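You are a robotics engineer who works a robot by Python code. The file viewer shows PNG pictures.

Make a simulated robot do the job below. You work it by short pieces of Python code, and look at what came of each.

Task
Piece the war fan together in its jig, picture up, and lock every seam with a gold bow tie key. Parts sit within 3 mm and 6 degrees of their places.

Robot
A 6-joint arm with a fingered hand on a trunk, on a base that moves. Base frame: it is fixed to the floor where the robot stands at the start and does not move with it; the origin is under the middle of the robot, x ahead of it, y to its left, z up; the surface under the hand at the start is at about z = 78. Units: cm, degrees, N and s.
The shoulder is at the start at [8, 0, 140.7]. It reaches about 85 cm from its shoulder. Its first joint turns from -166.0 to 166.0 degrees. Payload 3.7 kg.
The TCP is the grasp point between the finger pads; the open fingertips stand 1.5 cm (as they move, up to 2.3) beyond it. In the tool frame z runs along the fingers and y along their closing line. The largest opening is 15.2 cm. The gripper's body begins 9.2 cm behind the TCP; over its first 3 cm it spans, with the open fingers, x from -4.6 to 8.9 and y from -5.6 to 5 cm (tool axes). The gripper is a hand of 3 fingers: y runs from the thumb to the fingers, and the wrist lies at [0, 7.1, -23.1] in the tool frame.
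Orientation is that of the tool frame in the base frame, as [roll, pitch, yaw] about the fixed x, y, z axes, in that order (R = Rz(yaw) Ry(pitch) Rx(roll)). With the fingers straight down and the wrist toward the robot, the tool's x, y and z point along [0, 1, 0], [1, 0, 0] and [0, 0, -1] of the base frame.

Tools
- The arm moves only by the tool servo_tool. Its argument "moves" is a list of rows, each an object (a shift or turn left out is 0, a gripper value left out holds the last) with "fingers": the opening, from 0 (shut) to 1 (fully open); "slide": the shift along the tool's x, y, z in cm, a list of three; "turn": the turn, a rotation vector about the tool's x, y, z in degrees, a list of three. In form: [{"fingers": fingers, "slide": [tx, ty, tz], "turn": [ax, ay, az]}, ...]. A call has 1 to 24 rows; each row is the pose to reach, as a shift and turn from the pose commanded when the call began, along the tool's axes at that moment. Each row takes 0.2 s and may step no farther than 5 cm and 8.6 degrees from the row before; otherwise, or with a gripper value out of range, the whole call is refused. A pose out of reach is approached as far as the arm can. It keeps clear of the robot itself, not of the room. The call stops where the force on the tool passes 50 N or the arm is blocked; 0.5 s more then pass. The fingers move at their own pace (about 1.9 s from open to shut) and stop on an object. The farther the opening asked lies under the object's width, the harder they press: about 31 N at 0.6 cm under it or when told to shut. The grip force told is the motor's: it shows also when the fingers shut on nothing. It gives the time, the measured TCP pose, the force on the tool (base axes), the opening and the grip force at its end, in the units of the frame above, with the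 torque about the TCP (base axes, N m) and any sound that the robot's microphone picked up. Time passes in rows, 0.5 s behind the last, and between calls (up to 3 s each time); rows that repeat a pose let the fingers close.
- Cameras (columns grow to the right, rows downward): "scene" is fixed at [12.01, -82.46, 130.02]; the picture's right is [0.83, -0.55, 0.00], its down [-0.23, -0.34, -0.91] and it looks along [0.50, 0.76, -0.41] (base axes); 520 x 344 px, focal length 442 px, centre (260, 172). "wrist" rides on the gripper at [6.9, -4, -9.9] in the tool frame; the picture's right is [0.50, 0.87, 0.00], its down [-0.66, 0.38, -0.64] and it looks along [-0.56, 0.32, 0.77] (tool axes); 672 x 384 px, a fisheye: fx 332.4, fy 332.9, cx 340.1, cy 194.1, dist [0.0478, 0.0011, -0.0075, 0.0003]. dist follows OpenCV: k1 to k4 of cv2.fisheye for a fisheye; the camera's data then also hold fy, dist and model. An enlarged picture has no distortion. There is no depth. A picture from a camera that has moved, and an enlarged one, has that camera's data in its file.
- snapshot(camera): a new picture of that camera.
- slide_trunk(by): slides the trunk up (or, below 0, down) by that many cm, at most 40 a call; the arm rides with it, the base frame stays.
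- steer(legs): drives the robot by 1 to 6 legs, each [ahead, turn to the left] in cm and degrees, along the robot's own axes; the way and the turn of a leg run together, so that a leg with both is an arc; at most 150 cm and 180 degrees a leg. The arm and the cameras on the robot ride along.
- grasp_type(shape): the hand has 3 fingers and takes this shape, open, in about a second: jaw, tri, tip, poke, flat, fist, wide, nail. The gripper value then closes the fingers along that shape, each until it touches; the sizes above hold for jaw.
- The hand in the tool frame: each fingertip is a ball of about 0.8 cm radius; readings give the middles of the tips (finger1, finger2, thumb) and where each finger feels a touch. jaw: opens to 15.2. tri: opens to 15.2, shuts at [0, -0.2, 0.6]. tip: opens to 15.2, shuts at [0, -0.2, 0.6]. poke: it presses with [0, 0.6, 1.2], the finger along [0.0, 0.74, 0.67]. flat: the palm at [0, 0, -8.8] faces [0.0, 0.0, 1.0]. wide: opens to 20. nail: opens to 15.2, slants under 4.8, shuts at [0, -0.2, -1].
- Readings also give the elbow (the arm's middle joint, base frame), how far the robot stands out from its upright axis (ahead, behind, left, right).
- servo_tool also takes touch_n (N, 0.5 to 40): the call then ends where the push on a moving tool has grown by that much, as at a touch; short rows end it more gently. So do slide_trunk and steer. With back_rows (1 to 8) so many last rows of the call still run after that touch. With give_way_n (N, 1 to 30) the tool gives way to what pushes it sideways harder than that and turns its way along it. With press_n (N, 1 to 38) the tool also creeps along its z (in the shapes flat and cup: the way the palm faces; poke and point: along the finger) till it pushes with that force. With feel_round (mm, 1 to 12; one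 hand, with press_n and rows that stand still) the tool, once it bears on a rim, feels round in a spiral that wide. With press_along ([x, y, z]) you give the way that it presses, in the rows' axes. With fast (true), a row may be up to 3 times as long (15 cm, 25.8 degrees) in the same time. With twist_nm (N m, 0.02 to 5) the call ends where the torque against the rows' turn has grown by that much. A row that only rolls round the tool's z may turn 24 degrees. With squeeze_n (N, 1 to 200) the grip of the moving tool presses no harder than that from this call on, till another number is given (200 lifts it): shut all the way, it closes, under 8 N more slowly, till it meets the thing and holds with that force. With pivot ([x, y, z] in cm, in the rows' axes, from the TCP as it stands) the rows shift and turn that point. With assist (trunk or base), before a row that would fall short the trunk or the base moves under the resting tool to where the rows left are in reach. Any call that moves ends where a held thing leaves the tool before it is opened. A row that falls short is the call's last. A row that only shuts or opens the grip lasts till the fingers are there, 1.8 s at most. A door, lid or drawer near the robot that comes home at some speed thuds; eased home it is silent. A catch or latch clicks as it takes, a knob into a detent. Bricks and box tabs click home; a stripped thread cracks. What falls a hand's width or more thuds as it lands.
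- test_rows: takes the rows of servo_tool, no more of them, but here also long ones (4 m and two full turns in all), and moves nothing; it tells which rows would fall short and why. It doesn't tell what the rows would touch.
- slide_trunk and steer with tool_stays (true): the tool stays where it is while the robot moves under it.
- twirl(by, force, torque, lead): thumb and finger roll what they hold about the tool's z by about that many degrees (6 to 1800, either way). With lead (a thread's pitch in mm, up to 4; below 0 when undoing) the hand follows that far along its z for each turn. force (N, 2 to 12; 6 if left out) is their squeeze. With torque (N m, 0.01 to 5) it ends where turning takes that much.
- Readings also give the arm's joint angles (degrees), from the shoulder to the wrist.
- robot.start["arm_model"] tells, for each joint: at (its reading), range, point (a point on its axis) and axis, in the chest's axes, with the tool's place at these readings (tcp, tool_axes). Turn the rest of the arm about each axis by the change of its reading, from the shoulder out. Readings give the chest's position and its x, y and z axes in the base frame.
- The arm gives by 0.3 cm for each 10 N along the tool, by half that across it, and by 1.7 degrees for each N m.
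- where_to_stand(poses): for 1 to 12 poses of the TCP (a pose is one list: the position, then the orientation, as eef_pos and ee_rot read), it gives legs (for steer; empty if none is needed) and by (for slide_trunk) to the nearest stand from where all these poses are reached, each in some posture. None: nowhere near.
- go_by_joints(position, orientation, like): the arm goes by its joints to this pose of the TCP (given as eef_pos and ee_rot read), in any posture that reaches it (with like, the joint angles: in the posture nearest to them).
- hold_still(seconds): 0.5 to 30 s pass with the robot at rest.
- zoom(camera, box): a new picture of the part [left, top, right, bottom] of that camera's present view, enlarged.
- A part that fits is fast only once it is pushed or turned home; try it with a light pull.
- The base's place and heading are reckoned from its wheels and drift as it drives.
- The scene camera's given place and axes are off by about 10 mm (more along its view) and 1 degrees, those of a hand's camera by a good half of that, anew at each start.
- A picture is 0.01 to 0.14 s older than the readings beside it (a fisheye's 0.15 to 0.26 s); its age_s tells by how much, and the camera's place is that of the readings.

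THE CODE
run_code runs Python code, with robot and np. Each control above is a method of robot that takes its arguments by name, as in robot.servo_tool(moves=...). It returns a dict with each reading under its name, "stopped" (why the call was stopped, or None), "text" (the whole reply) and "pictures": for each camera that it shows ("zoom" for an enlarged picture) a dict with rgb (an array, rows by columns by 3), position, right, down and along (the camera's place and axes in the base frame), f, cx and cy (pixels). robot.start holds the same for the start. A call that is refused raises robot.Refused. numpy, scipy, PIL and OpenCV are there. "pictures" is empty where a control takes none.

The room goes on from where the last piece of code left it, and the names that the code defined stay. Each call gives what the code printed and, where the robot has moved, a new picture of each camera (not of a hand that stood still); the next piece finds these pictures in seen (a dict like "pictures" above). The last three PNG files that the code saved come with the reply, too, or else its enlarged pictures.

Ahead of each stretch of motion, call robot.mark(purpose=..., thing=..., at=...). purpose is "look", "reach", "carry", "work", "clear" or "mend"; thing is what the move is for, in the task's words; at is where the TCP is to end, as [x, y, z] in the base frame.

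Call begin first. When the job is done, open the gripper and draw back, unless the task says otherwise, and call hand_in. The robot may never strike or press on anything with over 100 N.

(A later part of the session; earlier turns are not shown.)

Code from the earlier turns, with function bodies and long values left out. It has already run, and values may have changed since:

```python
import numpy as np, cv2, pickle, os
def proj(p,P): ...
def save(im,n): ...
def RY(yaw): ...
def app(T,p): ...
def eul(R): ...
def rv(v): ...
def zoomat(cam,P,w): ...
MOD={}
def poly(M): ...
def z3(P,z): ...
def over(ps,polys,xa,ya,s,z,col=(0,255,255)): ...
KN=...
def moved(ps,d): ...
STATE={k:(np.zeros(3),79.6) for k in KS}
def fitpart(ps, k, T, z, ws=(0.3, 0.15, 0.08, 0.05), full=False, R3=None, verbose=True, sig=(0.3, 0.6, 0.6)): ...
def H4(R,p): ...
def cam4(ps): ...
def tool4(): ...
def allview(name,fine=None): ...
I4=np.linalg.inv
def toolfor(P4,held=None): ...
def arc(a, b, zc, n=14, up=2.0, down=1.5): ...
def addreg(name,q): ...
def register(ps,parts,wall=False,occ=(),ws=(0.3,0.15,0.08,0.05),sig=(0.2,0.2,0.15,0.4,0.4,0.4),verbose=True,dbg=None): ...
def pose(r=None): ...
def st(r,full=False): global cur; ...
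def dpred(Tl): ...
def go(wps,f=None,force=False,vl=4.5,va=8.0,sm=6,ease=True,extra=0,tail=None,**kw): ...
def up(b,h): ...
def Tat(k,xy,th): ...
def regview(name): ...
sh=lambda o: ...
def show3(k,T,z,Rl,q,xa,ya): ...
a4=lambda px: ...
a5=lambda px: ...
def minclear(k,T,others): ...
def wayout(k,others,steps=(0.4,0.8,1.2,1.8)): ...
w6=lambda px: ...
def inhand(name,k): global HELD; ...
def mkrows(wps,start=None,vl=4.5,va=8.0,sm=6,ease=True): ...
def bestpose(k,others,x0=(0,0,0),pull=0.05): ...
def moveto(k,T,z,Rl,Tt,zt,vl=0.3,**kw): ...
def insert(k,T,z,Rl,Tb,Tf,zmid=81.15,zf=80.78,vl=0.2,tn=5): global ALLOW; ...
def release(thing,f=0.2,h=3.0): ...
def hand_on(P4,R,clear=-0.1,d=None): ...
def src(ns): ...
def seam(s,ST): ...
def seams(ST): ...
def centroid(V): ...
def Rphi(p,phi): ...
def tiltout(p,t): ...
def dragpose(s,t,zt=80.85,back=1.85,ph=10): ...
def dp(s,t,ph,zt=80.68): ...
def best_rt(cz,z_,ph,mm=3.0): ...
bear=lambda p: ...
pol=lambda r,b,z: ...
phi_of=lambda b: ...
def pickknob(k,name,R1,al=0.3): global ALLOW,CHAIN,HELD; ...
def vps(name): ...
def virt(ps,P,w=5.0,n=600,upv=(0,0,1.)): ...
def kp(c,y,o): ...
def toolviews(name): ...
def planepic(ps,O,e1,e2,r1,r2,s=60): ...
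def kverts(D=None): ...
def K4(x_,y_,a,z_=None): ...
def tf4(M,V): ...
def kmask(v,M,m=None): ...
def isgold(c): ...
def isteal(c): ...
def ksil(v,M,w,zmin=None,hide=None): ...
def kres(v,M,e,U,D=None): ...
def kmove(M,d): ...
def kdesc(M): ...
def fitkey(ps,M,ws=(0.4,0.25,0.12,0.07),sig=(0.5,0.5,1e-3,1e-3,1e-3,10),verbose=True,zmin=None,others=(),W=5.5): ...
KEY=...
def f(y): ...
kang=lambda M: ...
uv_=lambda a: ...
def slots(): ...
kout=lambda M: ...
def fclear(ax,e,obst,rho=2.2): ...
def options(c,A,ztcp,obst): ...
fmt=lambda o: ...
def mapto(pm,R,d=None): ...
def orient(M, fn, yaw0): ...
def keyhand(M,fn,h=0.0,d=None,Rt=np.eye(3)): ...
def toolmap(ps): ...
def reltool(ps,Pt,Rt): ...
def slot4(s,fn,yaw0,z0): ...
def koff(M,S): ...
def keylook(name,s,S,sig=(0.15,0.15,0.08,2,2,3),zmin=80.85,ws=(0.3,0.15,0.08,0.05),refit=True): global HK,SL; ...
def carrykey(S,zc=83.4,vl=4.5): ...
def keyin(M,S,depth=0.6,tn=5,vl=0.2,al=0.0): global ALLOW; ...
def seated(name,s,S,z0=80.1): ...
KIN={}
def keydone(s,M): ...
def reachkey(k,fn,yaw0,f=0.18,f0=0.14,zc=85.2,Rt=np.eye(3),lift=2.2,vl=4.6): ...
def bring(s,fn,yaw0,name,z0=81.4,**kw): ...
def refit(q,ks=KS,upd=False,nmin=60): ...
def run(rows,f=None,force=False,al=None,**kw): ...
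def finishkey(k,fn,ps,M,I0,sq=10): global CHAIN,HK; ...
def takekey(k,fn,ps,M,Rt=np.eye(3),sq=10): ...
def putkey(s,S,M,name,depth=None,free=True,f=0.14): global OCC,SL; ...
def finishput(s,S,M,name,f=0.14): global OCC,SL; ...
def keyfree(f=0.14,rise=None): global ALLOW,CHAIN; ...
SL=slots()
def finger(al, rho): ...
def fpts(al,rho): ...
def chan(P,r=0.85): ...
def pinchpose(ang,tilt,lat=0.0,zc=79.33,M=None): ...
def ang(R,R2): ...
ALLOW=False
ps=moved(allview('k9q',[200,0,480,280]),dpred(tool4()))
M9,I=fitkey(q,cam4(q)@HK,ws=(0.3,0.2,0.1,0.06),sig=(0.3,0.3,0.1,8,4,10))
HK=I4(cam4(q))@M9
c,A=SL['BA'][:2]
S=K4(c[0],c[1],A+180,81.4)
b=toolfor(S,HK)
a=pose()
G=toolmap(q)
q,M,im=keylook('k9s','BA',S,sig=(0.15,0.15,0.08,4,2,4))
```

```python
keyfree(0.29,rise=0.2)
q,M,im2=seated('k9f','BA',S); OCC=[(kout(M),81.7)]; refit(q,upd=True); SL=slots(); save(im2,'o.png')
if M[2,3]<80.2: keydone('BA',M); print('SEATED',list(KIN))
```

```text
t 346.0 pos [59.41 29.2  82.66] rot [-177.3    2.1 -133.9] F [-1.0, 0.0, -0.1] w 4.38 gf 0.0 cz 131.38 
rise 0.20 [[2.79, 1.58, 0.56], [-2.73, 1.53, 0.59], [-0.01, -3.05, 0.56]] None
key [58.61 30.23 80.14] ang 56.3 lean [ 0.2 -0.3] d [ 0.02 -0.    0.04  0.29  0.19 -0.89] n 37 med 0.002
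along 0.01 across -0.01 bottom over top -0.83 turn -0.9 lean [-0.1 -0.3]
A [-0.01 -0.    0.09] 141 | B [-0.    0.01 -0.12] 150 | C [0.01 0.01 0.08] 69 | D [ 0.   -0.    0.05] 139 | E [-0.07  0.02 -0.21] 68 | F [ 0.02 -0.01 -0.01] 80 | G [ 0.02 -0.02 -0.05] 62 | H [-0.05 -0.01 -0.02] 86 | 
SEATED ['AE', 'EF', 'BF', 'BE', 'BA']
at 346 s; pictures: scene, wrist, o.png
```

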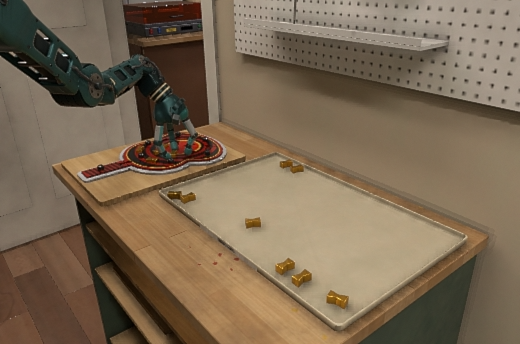

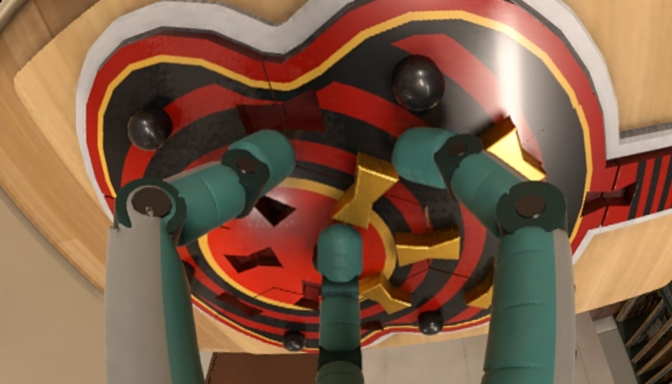

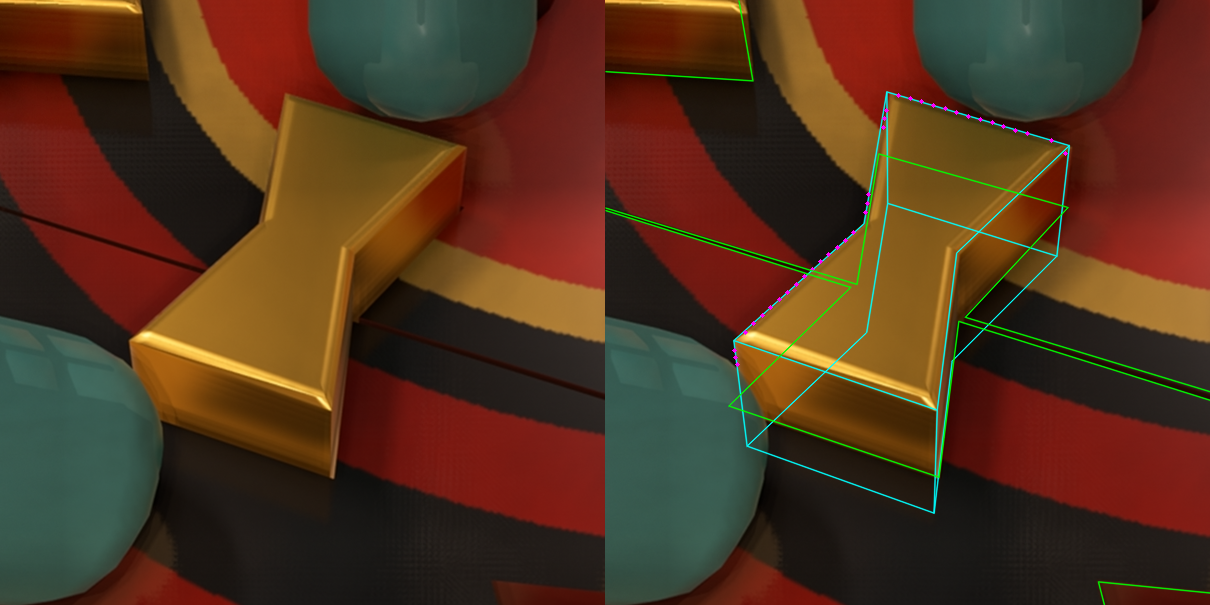

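```python
ps,M,I=reachkey(11,'f2',154,f0=0.29)
assert I['n']>35 and I['med']<0.02
M,im0=takekey(11,'f2',ps,M); save(im0,'o.png')
```

```text
rows 21 margin 15.5 Dmax 57.1 elbow z 105 jump 5 q_end [ 27.  34.   0.  65. -40. -96. -97.]
t 350.5 pos [ 54.75 -28.7   82.4 ] rot [179.8   0.  153.4] F [-0.6, 0.0, -0.1] w 2.78 gf 0.0 cz 131.38 
  err [-0.12 -0.18 -0.32] [ 0.2 -0.1 -0.3] | chain [-0.28 -0.2  -0.32] [ 0.2 -0.2 -0.5] [27.6, 34.1, 0.0, 64.4, -40.0, -95.9, -96.2]
[[1.87, 1.13, 0.61], [-1.86, 1.08, 0.55], [-0.07, -2.23, 0.54]] None
key [ 53.5  -28.74  78.47] ang 3.1 lean [0. 0.] d [-0.05 -0.   -0.1  -0.    0.   -0.64] n 80 med 0.003
rows 6 margin 19.5 Dmax 56.0 elbow z 105 jump 1 q_end [ 27.  34.   0.  59. -40. -93. -93.]
t 351.8 pos [ 54.96 -28.56  80.45] rot [-1.797e+02 -1.000e-01  1.535e+02] F [-0.1, 0.2, 0.7] w 2.78 gf 0.1 cz 131.38 
  err [ 0.14 -0.02  0.17] [-0.2  0.2  0.4] | chain [-0.05 -0.15 -0.05] [-0.1  0.   0.1] [27.1, 34.5, 0.0, 59.3, -40.3, -92.6, -92.9]
key [ 53.51 -28.75  78.41] ang 3.3 lean [0. 0.] d [ 0.02 -0.01 -0.05  0.    0.    0.24] n 74 med 0.006
hand in key [ 1.03 -0.02  1.9 ]
t 353.3 pos [ 54.95 -28.55  80.45] rot [-1.797e+02 -1.000e-01  1.535e+02] F [-0.11, -0.03, 0.09] w 1.01 gf 6.5 cz 131.38 
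t 353.6 pos [ 55.   -28.57  80.5 ] rot [-179.7    0.   153.5] F [-0.3, 0.2, 0.08] w 0.98 gf 6.9 cz 131.38 
[[1.37, 0.79, 0.69], [-0.99, 0.63, 0.47], [0.03, -1.17, 0.67]] [[0.9, 0.36, 0.63], [-0.5, 0.34, 0.46], [0.15, -0.5, 0.61]]
key [ 53.65 -28.68  78.45] ang 4.1 lean [0. 0.] d [ 0.13  0.07  0.03 -0.    0.    0.83] n 57 med 0.010
hand in key [ 0.92 -0.12  1.91] contacts at [np.float64(1.28), np.float64(1.45), np.float64(1.3)]
at 354 s; pictures: scene, wrist, o.png
```

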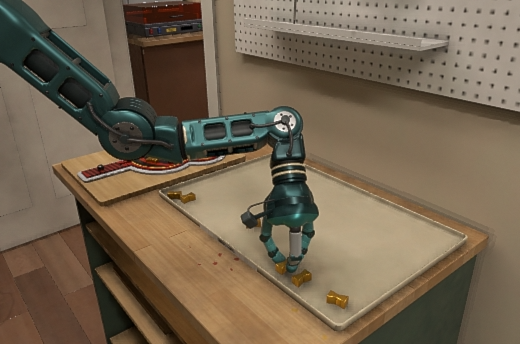

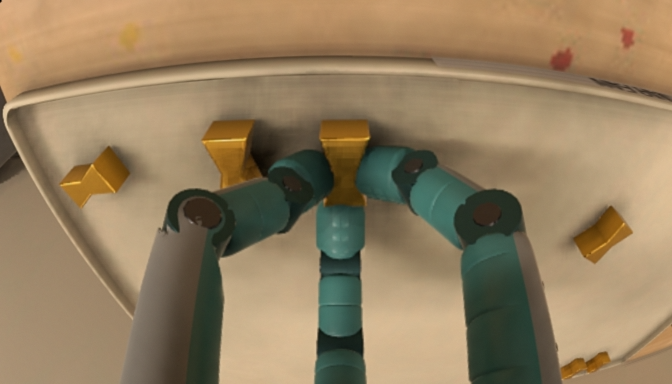

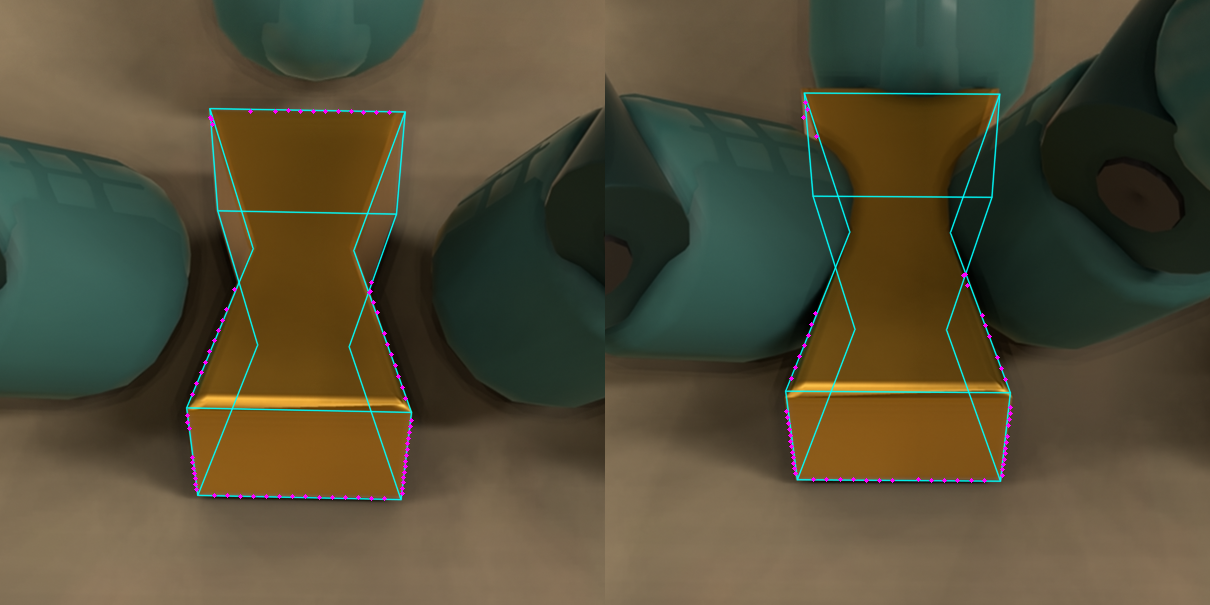

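```python
S,M,im=bring('BD','f2',-87,'k11d'); save(im,'o.png')
```

```text
rows 22 margin 16.6 Dmax 57.1 elbow z 105 jump 4 q_end [ -37.   41.    0.   54.  -25.  -62. -140.]
t 358.5 pos [63.36 30.9  83.34] rot [-1.796e+02 -1.000e-01 -8.820e+01] F [-0.3, -0.1, 0.3] w 0.9 gf 9.2 cz 131.38 
  err [ 0.07  0.08 -0.05] [-0.1 -0.3 -0.2] | chain [ 0.03  0.   -0.11] [-0.1 -0.3 -0.2] [-36.7, 41.0, 0.0, 53.2, -25.0, -61.7, -139.6]
[[1.32, 0.67, 0.6], [-0.99, 0.58, 0.57], [0.03, -1.17, 0.67]] [[0.89, 0.36, 0.63], [-0.49, 0.27, 0.64], [0.08, -0.59, 0.6]]
key [63.72 30.03 81.27] ang 123.0 lean [ 0.1 -0.6] d [ 0.02 -0.01 -0.    0.67  0.23  0.52] n 18 med 0.006
reg [-0.09 -0.14 -0.09  0.02  0.08 -0.06] along -0.03 across 0.04 bottom over top 0.30 turn 0.3 lean [-0.6  0.3] | hand in key [ 0.95 -0.11  1.9 ]
at 358 s; pictures: scene, wrist, o.png
```

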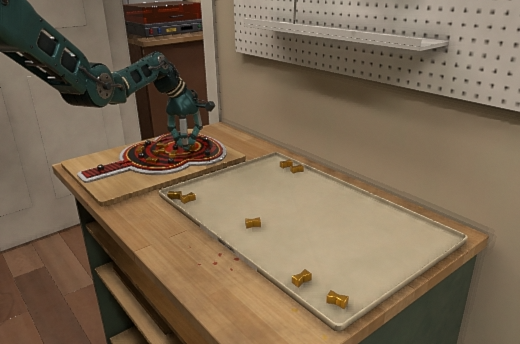

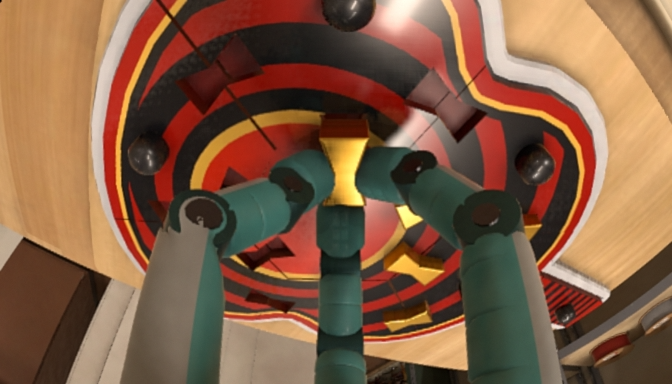

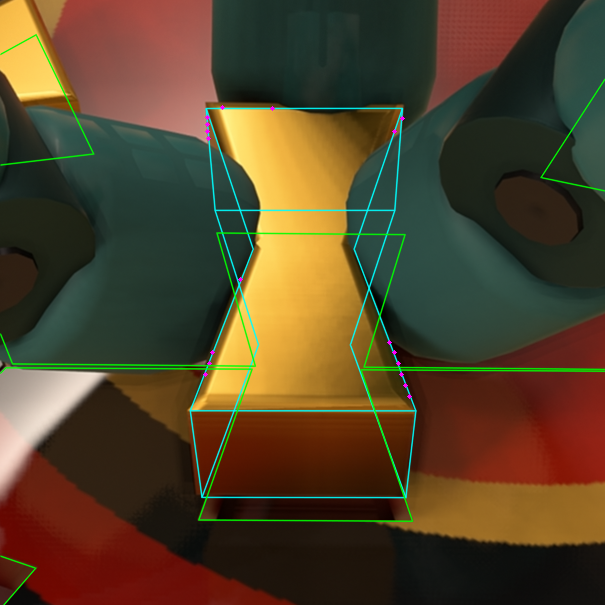

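```python
M,im=putkey('BD',S,M,'k11',depth=0.52,f=0.14); save(im,'o.png')
```

```text
rows 6 margin 13.4 Dmax 57.7 elbow z 108 jump 0 q_end [ -37.   42.    0.   50.  -26.  -60. -138.]
t 360.2 pos [63.43 30.85 82.68] rot [-179.4   -0.8  -88.2] F [0.2, -0.4, 1.6] w 0.93 gf 10.2 cz 131.38 
  err [ 0.06 -0.12  0.16] [-0.  -0.2  0.2] | chain [ 0.09 -0.12  0.06] [-0.1 -0.5  0.1] [-36.9, 41.5, 0.0, 50.7, -26.2, -60.2, -138.5]
[[1.32, 0.67, 0.6], [-0.99, 0.58, 0.57], [0.05, -1.14, 0.58]] [[0.88, 0.26, 0.54], [-0.54, 0.26, 0.46], [0.24, -0.61, 0.58]] None
key [63.79 29.97 80.69] ang 123.2 lean [-0.7  1.4] d [-0.01  0.02  0.01 -1.46 -0.55  0.23] n 22 med 0.007
reg [-0.08 -0.11 -0.01  0.06  0.04 -0.01] along -0.13 across 0.01 bottom over top -0.28 turn 0.5 lean [ 1.6 -0.2] | hand in key [ 0.9  -0.11  1.92]
B [0.01 0.   0.14] 79 | D [ 0.11 -0.05  0.18] 175 | 
along -0.08 across 0.04 bottom over top -0.28 turn 0.3 lean [ 1.6 -0.2]
t 361.5 pos [63.44 30.87 82.62] rot [-179.4   -0.7  -88.3] F [0.03, 0.06, 0.77] w 2.04 gf 0.1 cz 131.38 
rise 0.00 [[1.65, 1.01, 0.7], [-1.62, 0.87, 0.59], [-0.01, -1.8, 0.64]] None
key [63.78 30.06 80.35] ang 123.1 lean [ 0.1 -0.1] d [-0.01  0.    0.25  0.11  0.08  0.29] n 18 med 0.008
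along 0.01 across 0.01 bottom over top -0.62 turn 0.3 lean [-0.1 -0. ]
A [ 0.01  0.01 -0.06] 148 | B [-0.01 -0.   -0.22] 116 | C [-0.   -0.   -0.03] 147 | D [ 0.01 -0.09  1.37] 141 | E [0.08 0.01 0.24] 56 | F [-0.    0.01 -0.02] 117 | G [-0.    0.02  0.02] 102 | H [ 0.01 -0.08 -0.05] 13 |
at 362 s; pictures: scene, wrist, o.png
```

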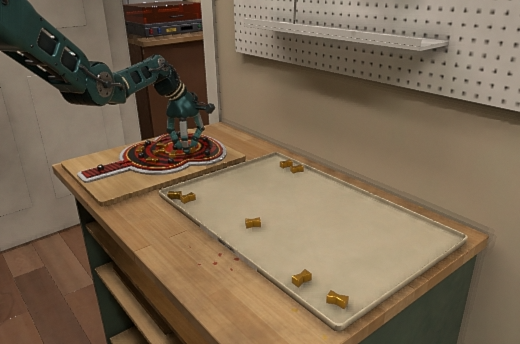

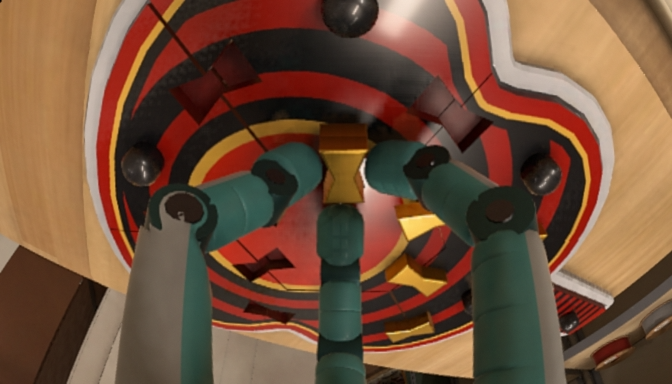

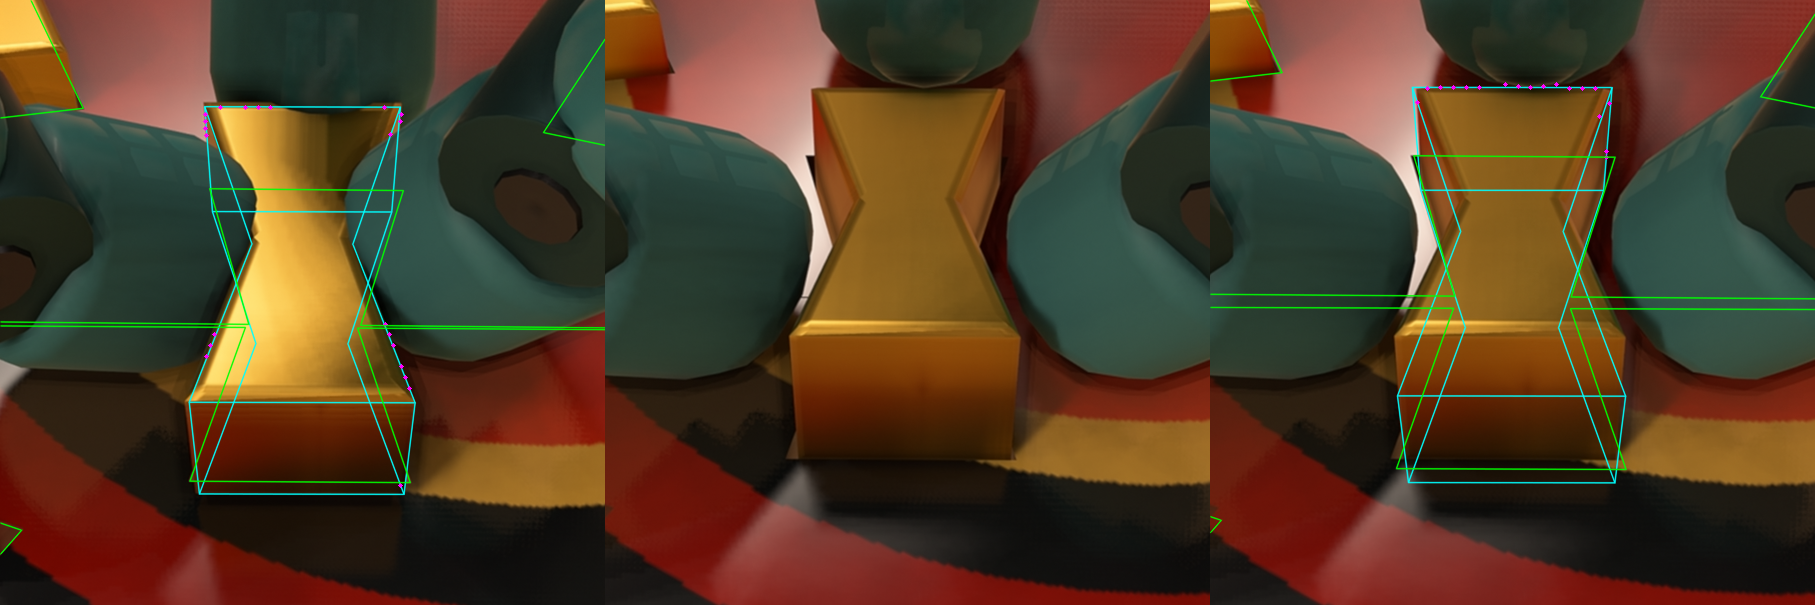

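```python
ps=moved(allview('k11g',[200,0,480,280]),dpred(tool4())); TDold=Tat('D',(66.86,24.79),20.15); print(app(STATE['D'][0],KN['D']),STATE['D'][0][2])
q,d=register(ps,list('ABCEFG'),wall=True,occ=[(kout(M),82.4)]); addreg('k11g',q)
M0=H4(S[:3,:3]@rv([0,13,0]),np.r_[S[:2,3],80.5])
M,I=fitkey(q,M0,ws=(0.3,0.15,0.07),sig=(0.15,0.15,0.3,10,10,2),zmin=80.85); print(koff(M,S)); print(tf4(I4(S),tf4(M,kverts())).round(2)[[0,2,6,8]]+[0,0,81.4])
T_,z_,Rl_=fitpart(q,'D',TDold,80.8,full=True,sig=(0.1,1,1),ws=(0.2,0.1,0.05))
im=over(q,[app(T_,poly(MOD['D'])),app(STATE['B'][0],poly(MOD['B'])),app(STATE['A'][0],poly(MOD['A'])),app(STATE['C'][0],poly(MOD['C']))],(58,74),(19,35),55,80.8)
save(im,'o.png'); save(I['im'],'k.png')
zk=zoomat('scene',M[:3,3]+[0,0,1.5],50); save(cv2.resize(zk['rgb'],None,fx=2,fy=2,interpolation=cv2.INTER_CUBIC),'e.png')
```

```text
[66.97903421 24.64068496] 21.726459107004057
reg [-0.053 -0.081 -0.062 -0.023  0.133 -0.002] n [105, 63, 137, 14, 81, 65, 0, 362] med 0.005
key [63.76 30.07 80.38] ang 123.2 lean [-6.6 10.1] d [ 0.03 -0.03 -0.11  0.74  0.48  0.48] n 38 med 0.005
along -0.02 across -0.02 bottom over top -0.59 turn 0.5 lean [12.   0.1]
[[-1.58 -0.93 80.72]
 [ 1.55 -0.91 80.04]
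 [-1.26 -0.93 82.22]
 [ 1.88 -0.91 81.55]]
part D knob [66.924 24.664] turn 20.60 z 80.944 lean [0.45 0.23] d [ 0.06 -0.13  0.45] n 262 med 0.007
at 362 s; pictures: o.png, k.png, e.png
```

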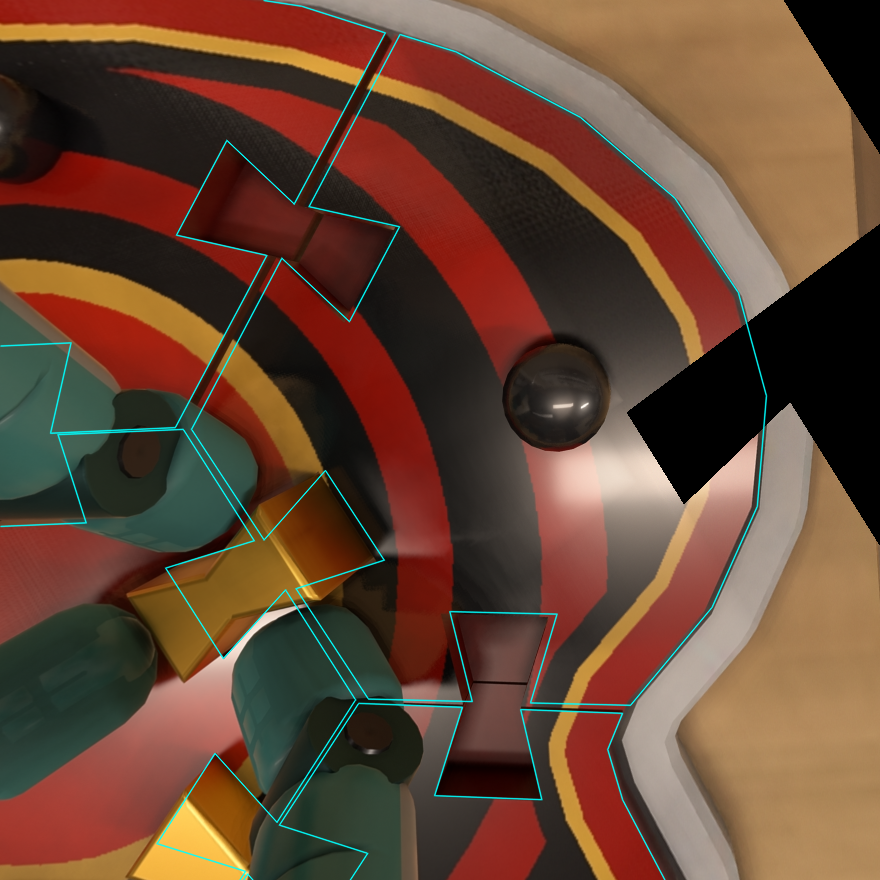

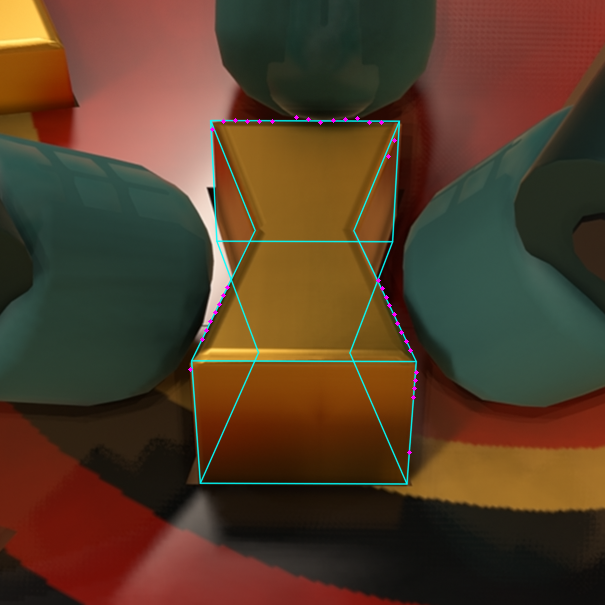

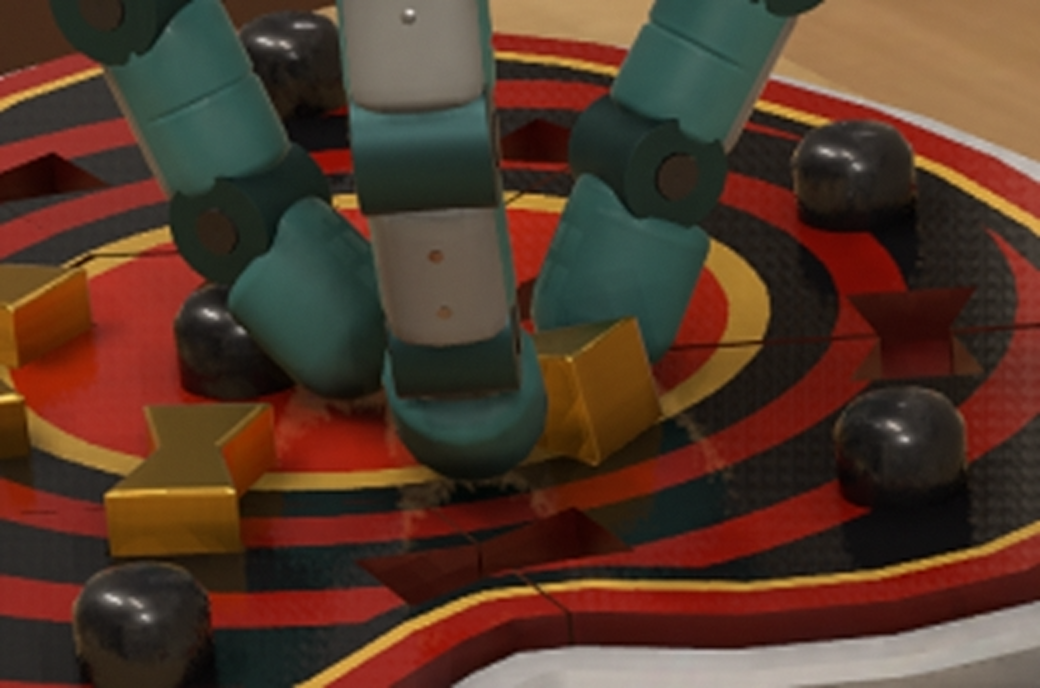

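```python
def presskey(q,S,s_at=-0.9,tn=6,ztop=82.3):
    global ALLOW
    G=toolmap(q); R=G[:3,:3]; a=pose(); c=tf4(S,np.array([s_at,0,0]))[:2]
    at=lambda z_:reltool(q,np.r_[c,z_],RY(eul(R)[2]))
    zh=ztop+1.95; rows=mkrows([up(a,zh-G[2,3])],vl=0.9,ease=False); n0=len(rows); rows+=mkrows([at(zh)],start=rows[-1],vl=0.7,ease=False)+[at(zh-0.2)]
    f0=cur['gripper_width']/15.2; robot.mark(purpose='mend',thing='gold bow tie key',at=at(83.15)[0].round(1).tolist())
    run(rows,[0.14]*(n0+1)+[0.0]*(len(rows)-n0-1),al=0.0); print(cur['fingertips'],cur.get('touch'))
    ALLOW=True; r=go([at(83.0)],vl=0.2,ease=False,extra=1,touch_n=tn); ALLOW=False; print(r['fingertips'],r.get('touch'))
STATE['D']=(fitpart(q,'D',TDold,80.8,ws=(0.2,0.1,0.05))[0],80.8); SL=slots()
presskey(q,S)
q,M,im2=seated('k11h','BD',S); print('hand z',toolmap(q)[2,3]); save(im2,'o.png')
zk=zoomat('scene',M[:3,3]+[0,0,1.5],50); save(cv2.resize(zk['rgb'],None,fx=2,fy=2,interpolation=cv2.INTER_CUBIC),'e.png')
```

```text
part D knob [66.878 24.778] turn 20.17 z 80.800 lean [0. 0.] d [ 0.02 -0.01  0.02] n 249 med 0.007
rows 6 margin 16.0 Dmax 57.2 elbow z 108 jump 2 q_end [ -35.   41.    0.   56.  -23.  -63. -143.]
t 363.2 pos [64.17 29.24 84.14] rot [ 1.798e+02 -1.000e-01 -8.840e+01] F [-0.9, 0.4, -0.3] w 0.0 gf 7.0 cz 131.38 
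  err [-0.12 -0.12 -0.08] [-0.1  0.3 -0.1] | chain [-0.02 -0.21 -0.07] [-0.2 -0.1 -0. ] [-34.5, 40.7, 0.0, 55.7, -22.9, -63.4, -142.9]
[[0.82, 0.4, 0.85], [-0.82, 0.46, 0.85], [0.05, -0.68, 0.75]] None
rows 11 margin 18.7 Dmax 56.7 elbow z 108 jump 0 q_end [ -32.   40.    0.   57.  -20.  -64. -146.]
t 365.6 pos [65.1  27.66 84.7 ] rot [179.7   0.5 -88.2] F [-0.1, -0.2, 1.5] w 0.0 gf 10.3 cz 131.38 
  err [ 0.08 -0.06  0.02] [-0.1 -0.4  0.1] | chain [ 0.07 -0.17 -0.02] [-0.1 -0.5  0.1] [-32.2, 40.2, 0.0, 57.9, -20.7, -63.9, -145.9]
[[0.64, 0.41, 0.68], [-0.53, 0.43, 0.51], [-0.05, -0.55, 0.71]] None
few edges 0
key [63.73 30.08 80.1 ] ang 122.7 lean [0. 0.] d [0. 0. 0. 0. 0. 0.] n 0 med 9.000
along 0.00 across 0.00 bottom over top -0.87 turn 0.0 lean [0. 0.]
hand z 84.61375311441054
at 366 s; pictures: scene, wrist, o.png, e.png
```

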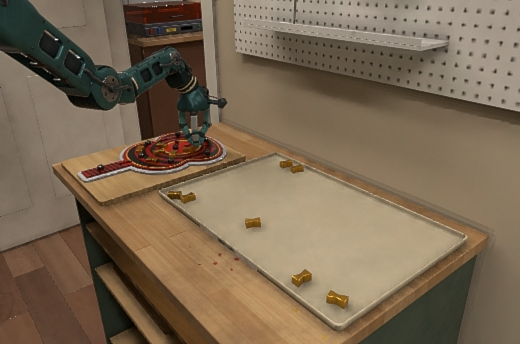

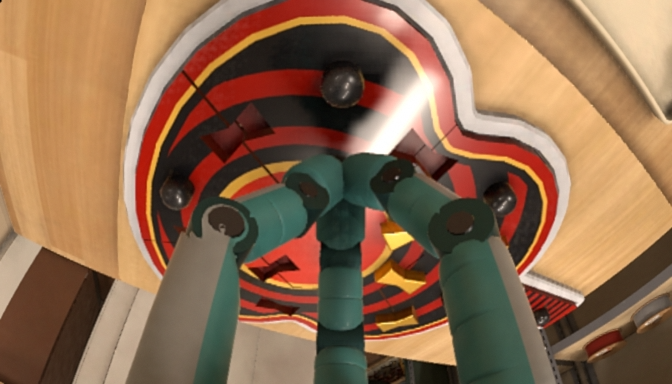

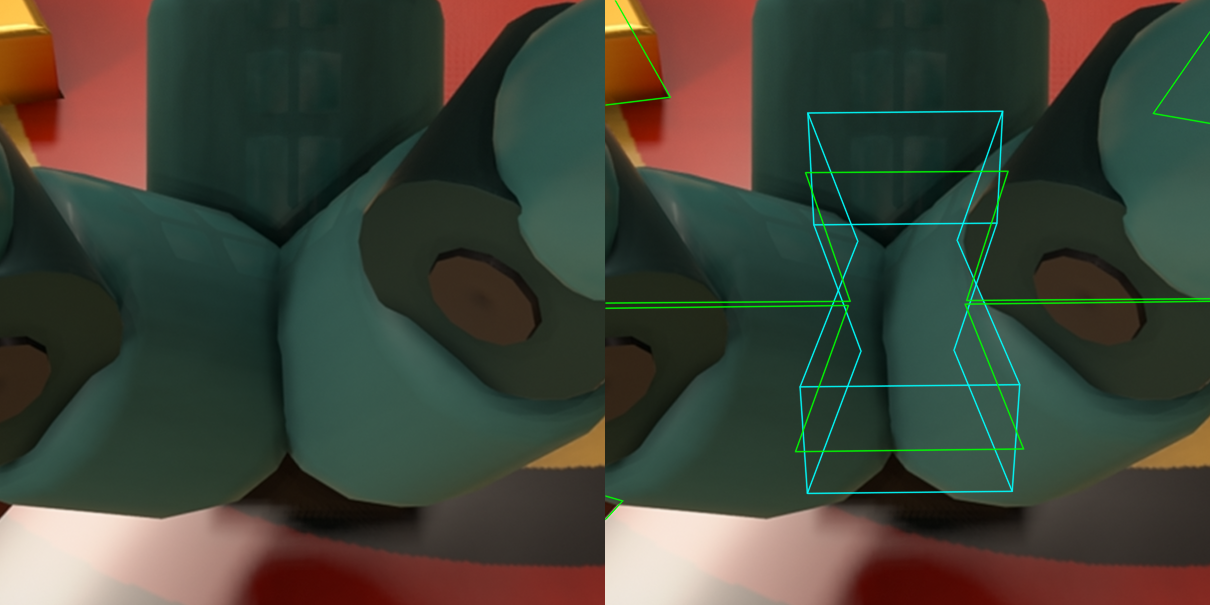

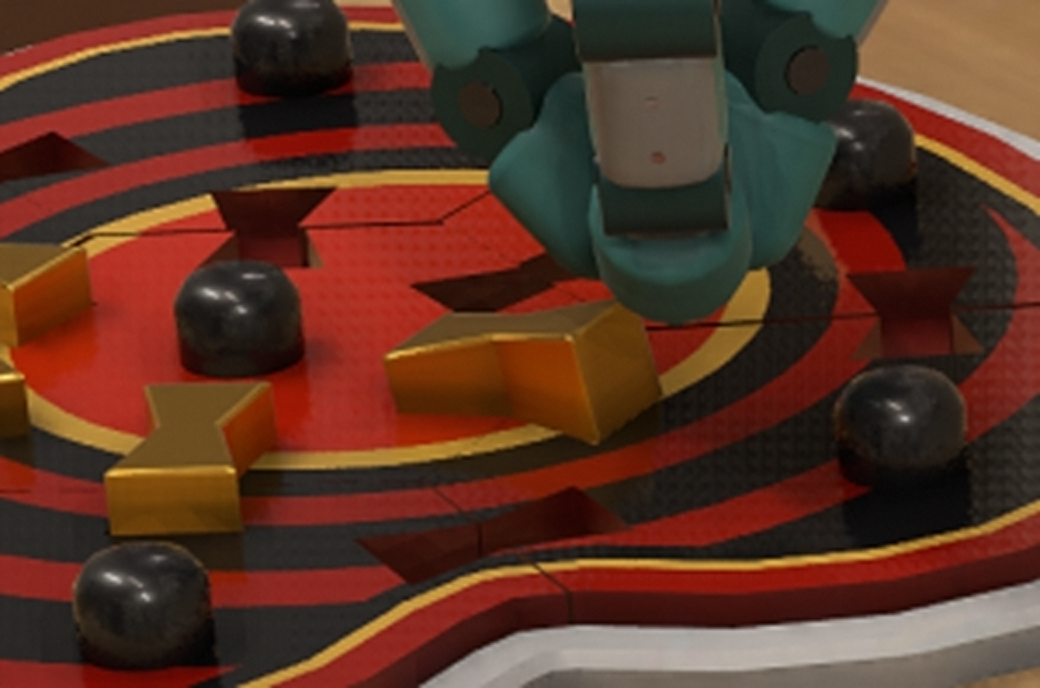

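```python
q=regview('k11h'); G=toolmap(q); c=tf4(S,np.array([-0.8,0,0]))[:2]; Rh=RY(eul(G[:3,:3])[2])
w=[reltool(q,np.r_[c,z_],Rh) for z_ in (84.15,83.0)]; print(w[0][0],w[1][0])
rows=mkrows(w[:1],vl=0.8,ease=False); rows+=mkrows(w[1:],start=rows[-1],vl=0.2,ease=False)+[w[1]]
ALLOW=True; r=run(rows,al=0.0,touch_n=6); ALLOW=False; print(r['fingertips'],r.get('touch'))
ps=moved(allview('k11i',[200,0,480,280]),dpred(tool4())); q,d=register(ps,list('ABCDEFG'),wall=True,occ=[(kout(S),82.4)]); addreg('k11i',q); print('hand',toolmap(q)[:3,3])
zk=zoomat('scene',M[:3,3]+[0,0,1.5],50); save(cv2.resize(zk['rgb'],None,fx=2,fy=2,interpolation=cv2.INTER_CUBIC),'e.png')
```

```text
[64.19983699 29.31893054 84.23039188] [64.19983699 29.31893054 83.08039188]
rows 10 margin 16.1 Dmax 57.2 elbow z 108 jump 1 q_end [ -35.   41.    0.   53.  -24.  -61. -142.]
t 368.0 pos [64.27 29.28 83.42] rot [-1.80e+02 -1.00e-01 -8.88e+01] F [0.9, 0.4, 3.4] w 0.0 gf 10.1 cz 131.39 
  err [ 0.07 -0.03  0.34] [ 0.1 -0.1 -0.5] | chain [ 0.14 -0.21  0.31] [-0.1 -0.6 -0.4] [-34.6, 41.0, 0.0, 53.4, -23.8, -61.6, -141.4]
[[0.64, 0.41, 0.68], [-0.53, 0.43, 0.51], [-0.05, -0.55, 0.71]] None
reg [-0.027 -0.042 -0.052  0.021  0.1    0.07 ] n [114, 56, 74, 174, 15, 79, 45, 0, 332] med 0.006
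hand [64.19572787 29.27952303 83.26663402]
at 368 s; pictures: scene, wrist, e.png
```

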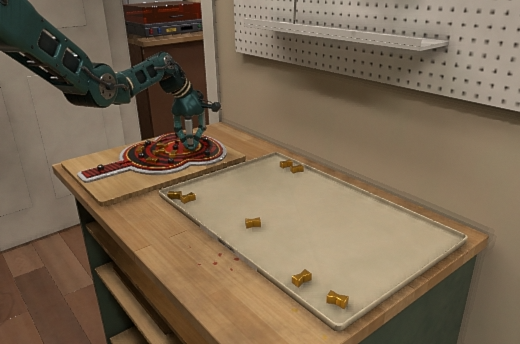

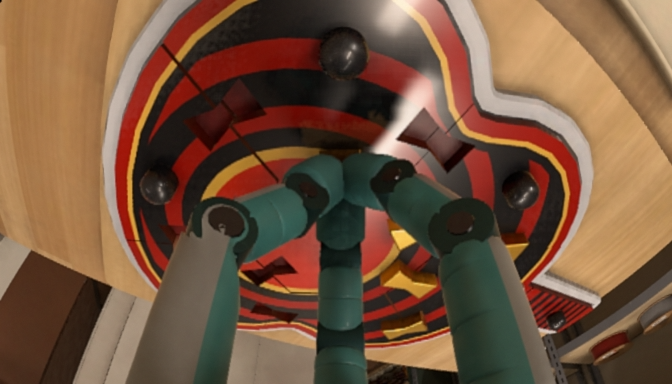

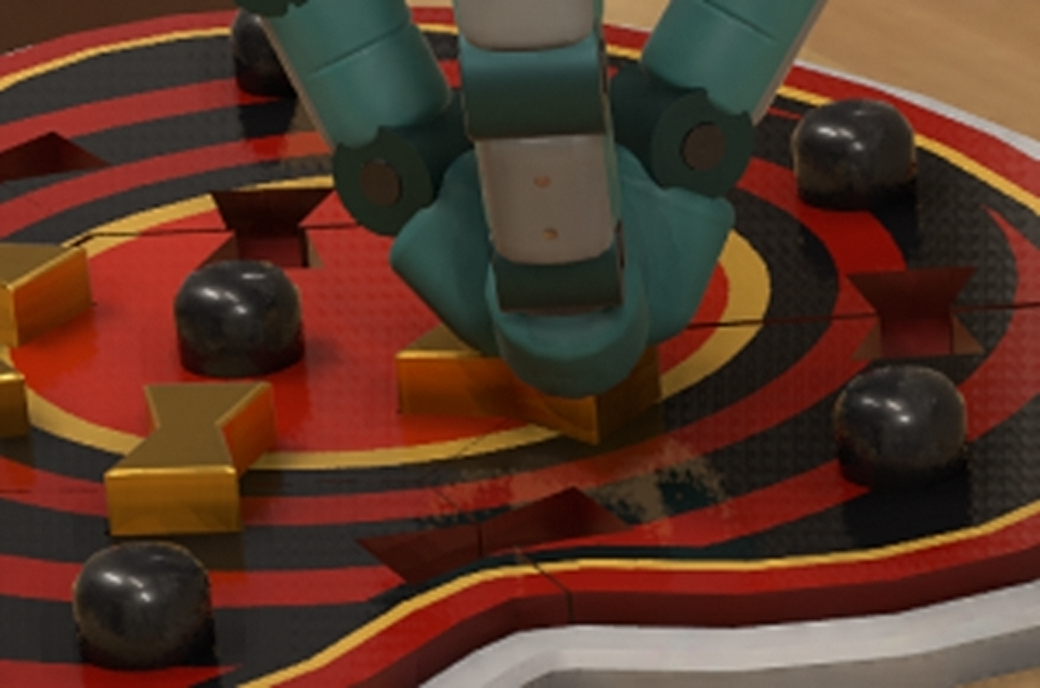

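```python
keydone('BD',H4(S[:3,:3],np.r_[S[:2,3],80.1])); CHAIN=None
ps,M,I=reachkey(13,'th',-157,f0=0.0,lift=1.1,zc=85.4)
assert I['n']>35 and I['med']<0.02
M_,I_=fitkey(ps,KEY[12],sig=(0.5,0.5,0.12,1e-3,1e-3,10))
M,im0=takekey(13,'th',ps,M); save(im0,'o.png')
zk=zoomat('scene',np.r_[61,33,81],60); save(cv2.resize(zk['rgb'],None,fx=2,fy=2,interpolation=cv2.INTER_CUBIC),'e.png')
```

```text
rows 22 margin 13.1 Dmax 57.8 elbow z 108 jump 5 q_end [  43.   42.    0.   50.  -18.  -56. -150.]
t 372.6 pos [ 56.21 -41.52  82.5 ] rot [ 179.9   -0.4 -156.1] F [-0.2, -0.4, 0.1] w 2.71 gf 0.1 cz 131.38 
  err [ 0.32  0.01 -0.21] [-0.1  0.4  0.4] | chain [42.2, 43.0, 0.0, 47.6, -19.0, -54.8, -150.2]
[[1.9, 1.07, 0.56], [-1.89, 1.06, 0.56], [-0.08, -2.26, 0.56]] None
key [ 54.73 -41.03  78.45] ang -66.3 lean [-0. -0.] d [-0.23 -0.07 -0.12  0.   -0.    0.23] n 55 med 0.007
key [ 53.57 -33.24  78.44] ang 3.5 lean [0. 0.] d [-0.23 -0.09 -0.13 -0.    0.   -0.53] n 61 med 0.003
rows 6 margin 8.4 Dmax 58.7 elbow z 109 jump 2 q_end [  43.   43.    0.   43.  -20.  -50. -149.]
t 374.1 pos [ 55.58 -41.61  80.12] rot [ 179.7   -0.  -156.6] F [0.6, -0.3, -0.3] w 2.71 gf 0.1 cz 131.38 
  err [-0.08 -0.01 -0.14] [ 0.3  0.1 -0.3] | chain [-0.08 -0.01 -0.14] [ 0.3  0.1 -0.3] [42.9, 43.2, 0.0, 42.0, -19.7, -49.7, -148.3]
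key [ 54.93 -40.88  78.38] ang -66.0 lean [-0. -0.] d [ 0.2   0.15 -0.06  0.   -0.    0.3 ] n 77 med 0.006
hand in key [ 0.94 -0.32  1.6 ]
t 375.7 pos [ 55.54 -41.57  80.08] rot [ 179.7   -0.  -156.6] F [0.05, 0.16, 0.22] w 1.06 gf 10.4 cz 131.38 
[[1.18, 0.64, 0.65], [-1.11, 0.57, 0.66], [0.01, -1.18, 0.45]] [[0.72, 0.6, 0.6], [-0.43, 0.5, 0.58], [0.05, -0.58, 0.61]]
key [ 54.59 -40.81  78.4 ] ang -65.9 lean [ 0.1 -0.7] d [-0.34  0.05  0.01  0.65  0.09  0.12] n 44 med 0.014
hand in key [ 1.07 -0.05  1.56] contacts at [np.float64(0.96), np.float64(0.98), np.float64(0.95)]
at 376 s; pictures: scene, wrist, o.png, e.png
```

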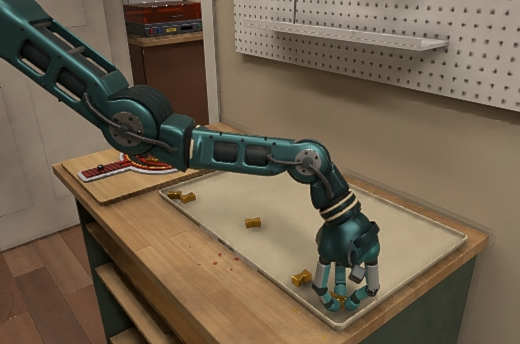

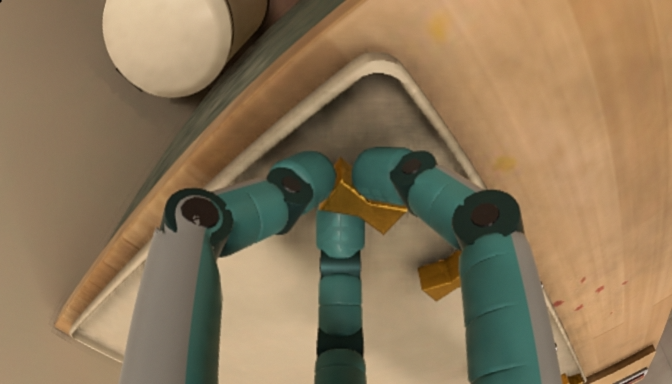

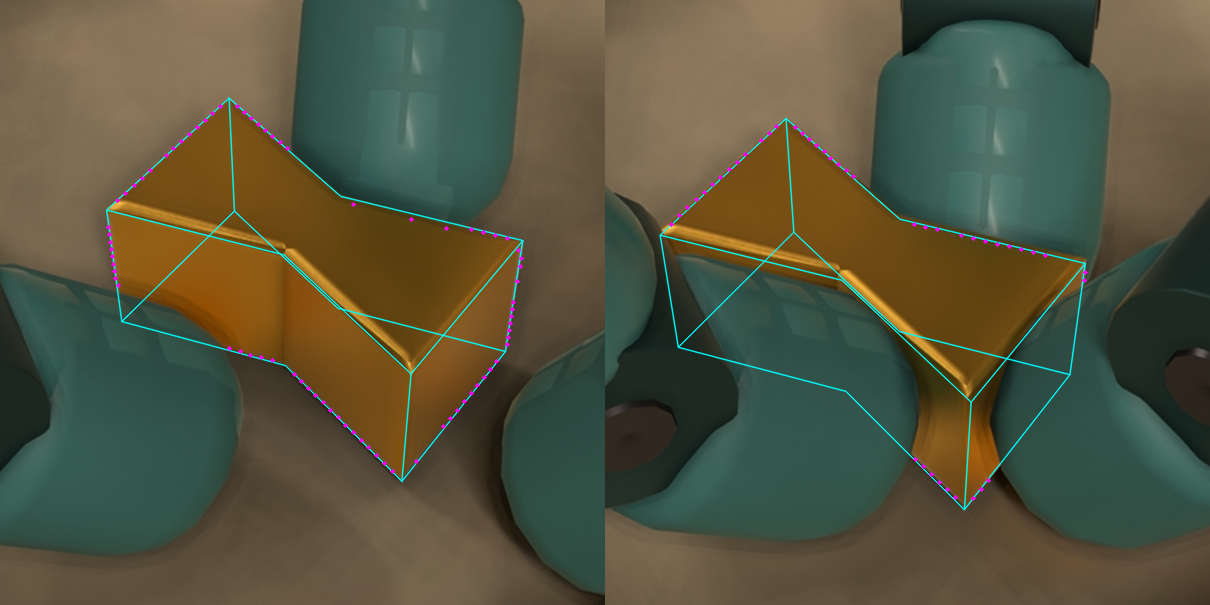

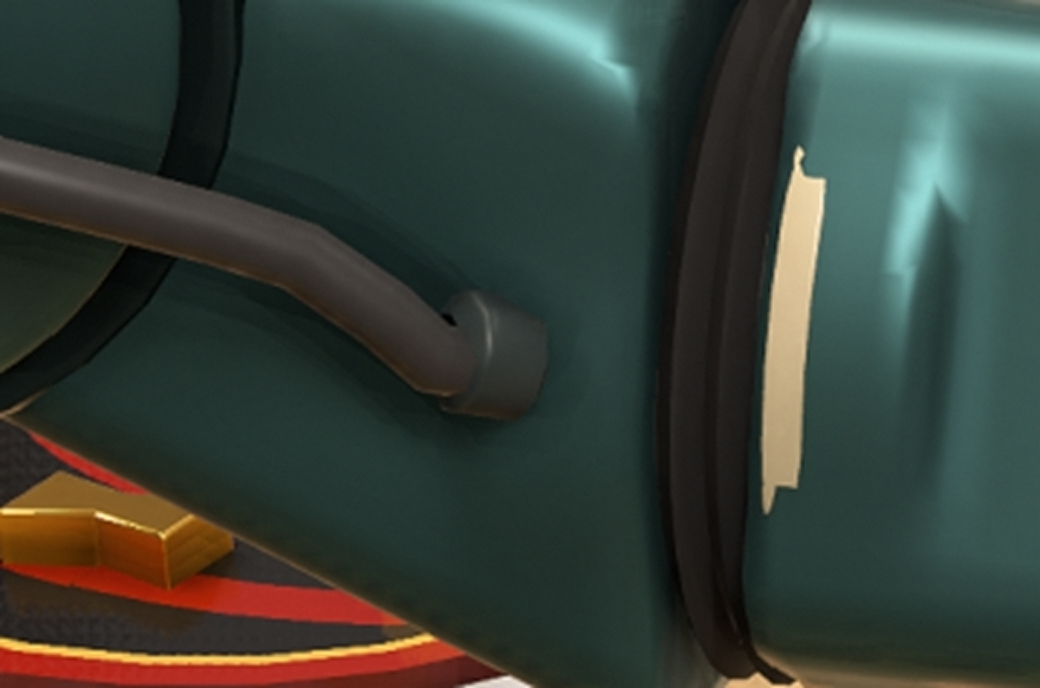

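```python
KEY[12]=K4(53.7,-33.15,3.6)
S,M,im=bring('DA','th',-92,'k13d'); q=regview('k13d'); OCC=[(kout(M),83.0)]; refit(q)
Mb,Ib=fitkey(q,KIN['BD'],ws=(0.3,0.15,0.07),sig=(0.05,0.05,0.4,4,4,2),zmin=80.85); save(np.hstack([im,Ib['im']]),'o.png'); print(SL['DA'])
```

```text
rows 23 margin 10.1 Dmax 58.4 elbow z 105 jump 5 q_end [ -33.   33.    0.   67.  -24.  -68. -141.]
t 380.8 pos [62.37 26.32 83.59] rot [-1.791e+02 -1.000e-01 -9.270e+01] F [0.9, 1.2, 2.1] w 0.69 gf 9.9 cz 131.37 stopped in row 23: the held thing left the tool; the commanded pose is now the measured one
Traceback (most recent call last):
  File "code169", line 19, in carrykey
    run(rows); print(cur['fingertips'],cur.get('touch'))
    ~~~^^^^^^
  File "code178", line 5, in run
    def run(rows,f=None,force=False,al=None,**kw): return _run(rows,f,force,al=(0.5 if len(rows)>9 else 0.0) if al is None else al,**kw)
                                                          ~~~~^^^^^^^^^^^^^^^^^^^^^^^^^^^^^^^^^^^^^^^^^^^^^^^^^^^^^^^^^^^^^^^^^^^^^^^^^^
  File "code67", line 19, in run
    st(r); p,R=pose(); e=lambda s:((p-s[0]).round(2),np.degrees(Rot.from_matrix(R@s[1].T).as_rotvec()).round(1))
    ~~^^^
  File "code74", line 6, in st
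    if r['stopped'] and not (allow or ALLOW): blank(); raise RuntimeError('stopped: '+r['stopped'])
                                                       ^^^^^^^^^^^^^^^^^^^^^^^^^^^^^^^^^^^^^^^^^^^^
RuntimeError: stopped: stopped in row 23: the held thing left the tool; the commanded pose is now the measured one
at 381 s; pictures: scene, wrist, o.png
```

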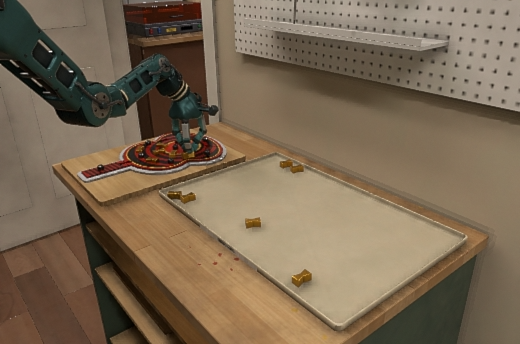

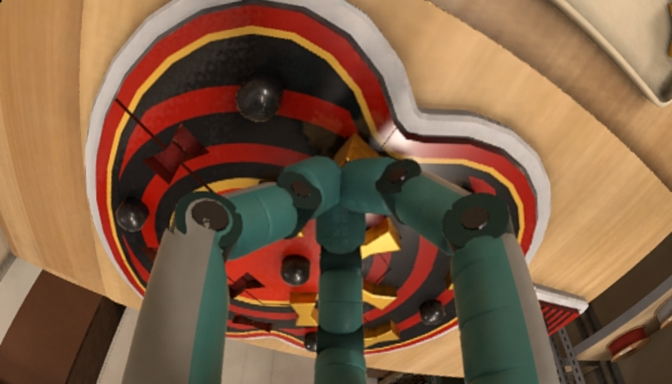

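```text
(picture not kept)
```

```python
CHAIN=None; print(cur['fingertips'],cur.get('touch'),[l for l in cur['text'].split('\n') if 'sound' in l or 'thud' in l])
ps=moved(allview('k13m',[200,0,480,280]),dpred(tool4())); q,d=register(ps,list('ABCDEFG'),wall=True,occ=[(kout(slot4('DA','th',-92,81)),82.6)]); addreg('k13m',q); print('hand',toolmap(q)[:3,3])
v=virt(q,np.r_[SL['DA'][0],81.2],9,800); im=v['rgb'].copy()
for k in 'DA': cv2.polylines(im,[((proj(v,z3(app(STATE[k][0],poly(MOD[k])),80.8))-0.5)*16).round().astype(np.int32)],True,(0,255,0),1,cv2.LINE_AA,4)
save(im,'o.png')
zk=zoomat('scene',np.r_[SL['DA'][0],81.8],45); save(cv2.resize(zk['rgb'],None,fx=2,fy=2,interpolation=cv2.INTER_CUBIC),'e.png')
```

```text
[[0.67, 0.43, 0.3], [-0.65, 0.46, 0.47], [0.04, -0.69, 0.35]] None []
reg [ 0.068  0.1    0.265  0.049 -0.082  0.188] n [45, 40, 79, 104, 11, 41, 5, 0, 308] med 0.011
hand [62.36346936 26.45045772 83.73297313]
at 382 s; pictures: o.png, e.png
```

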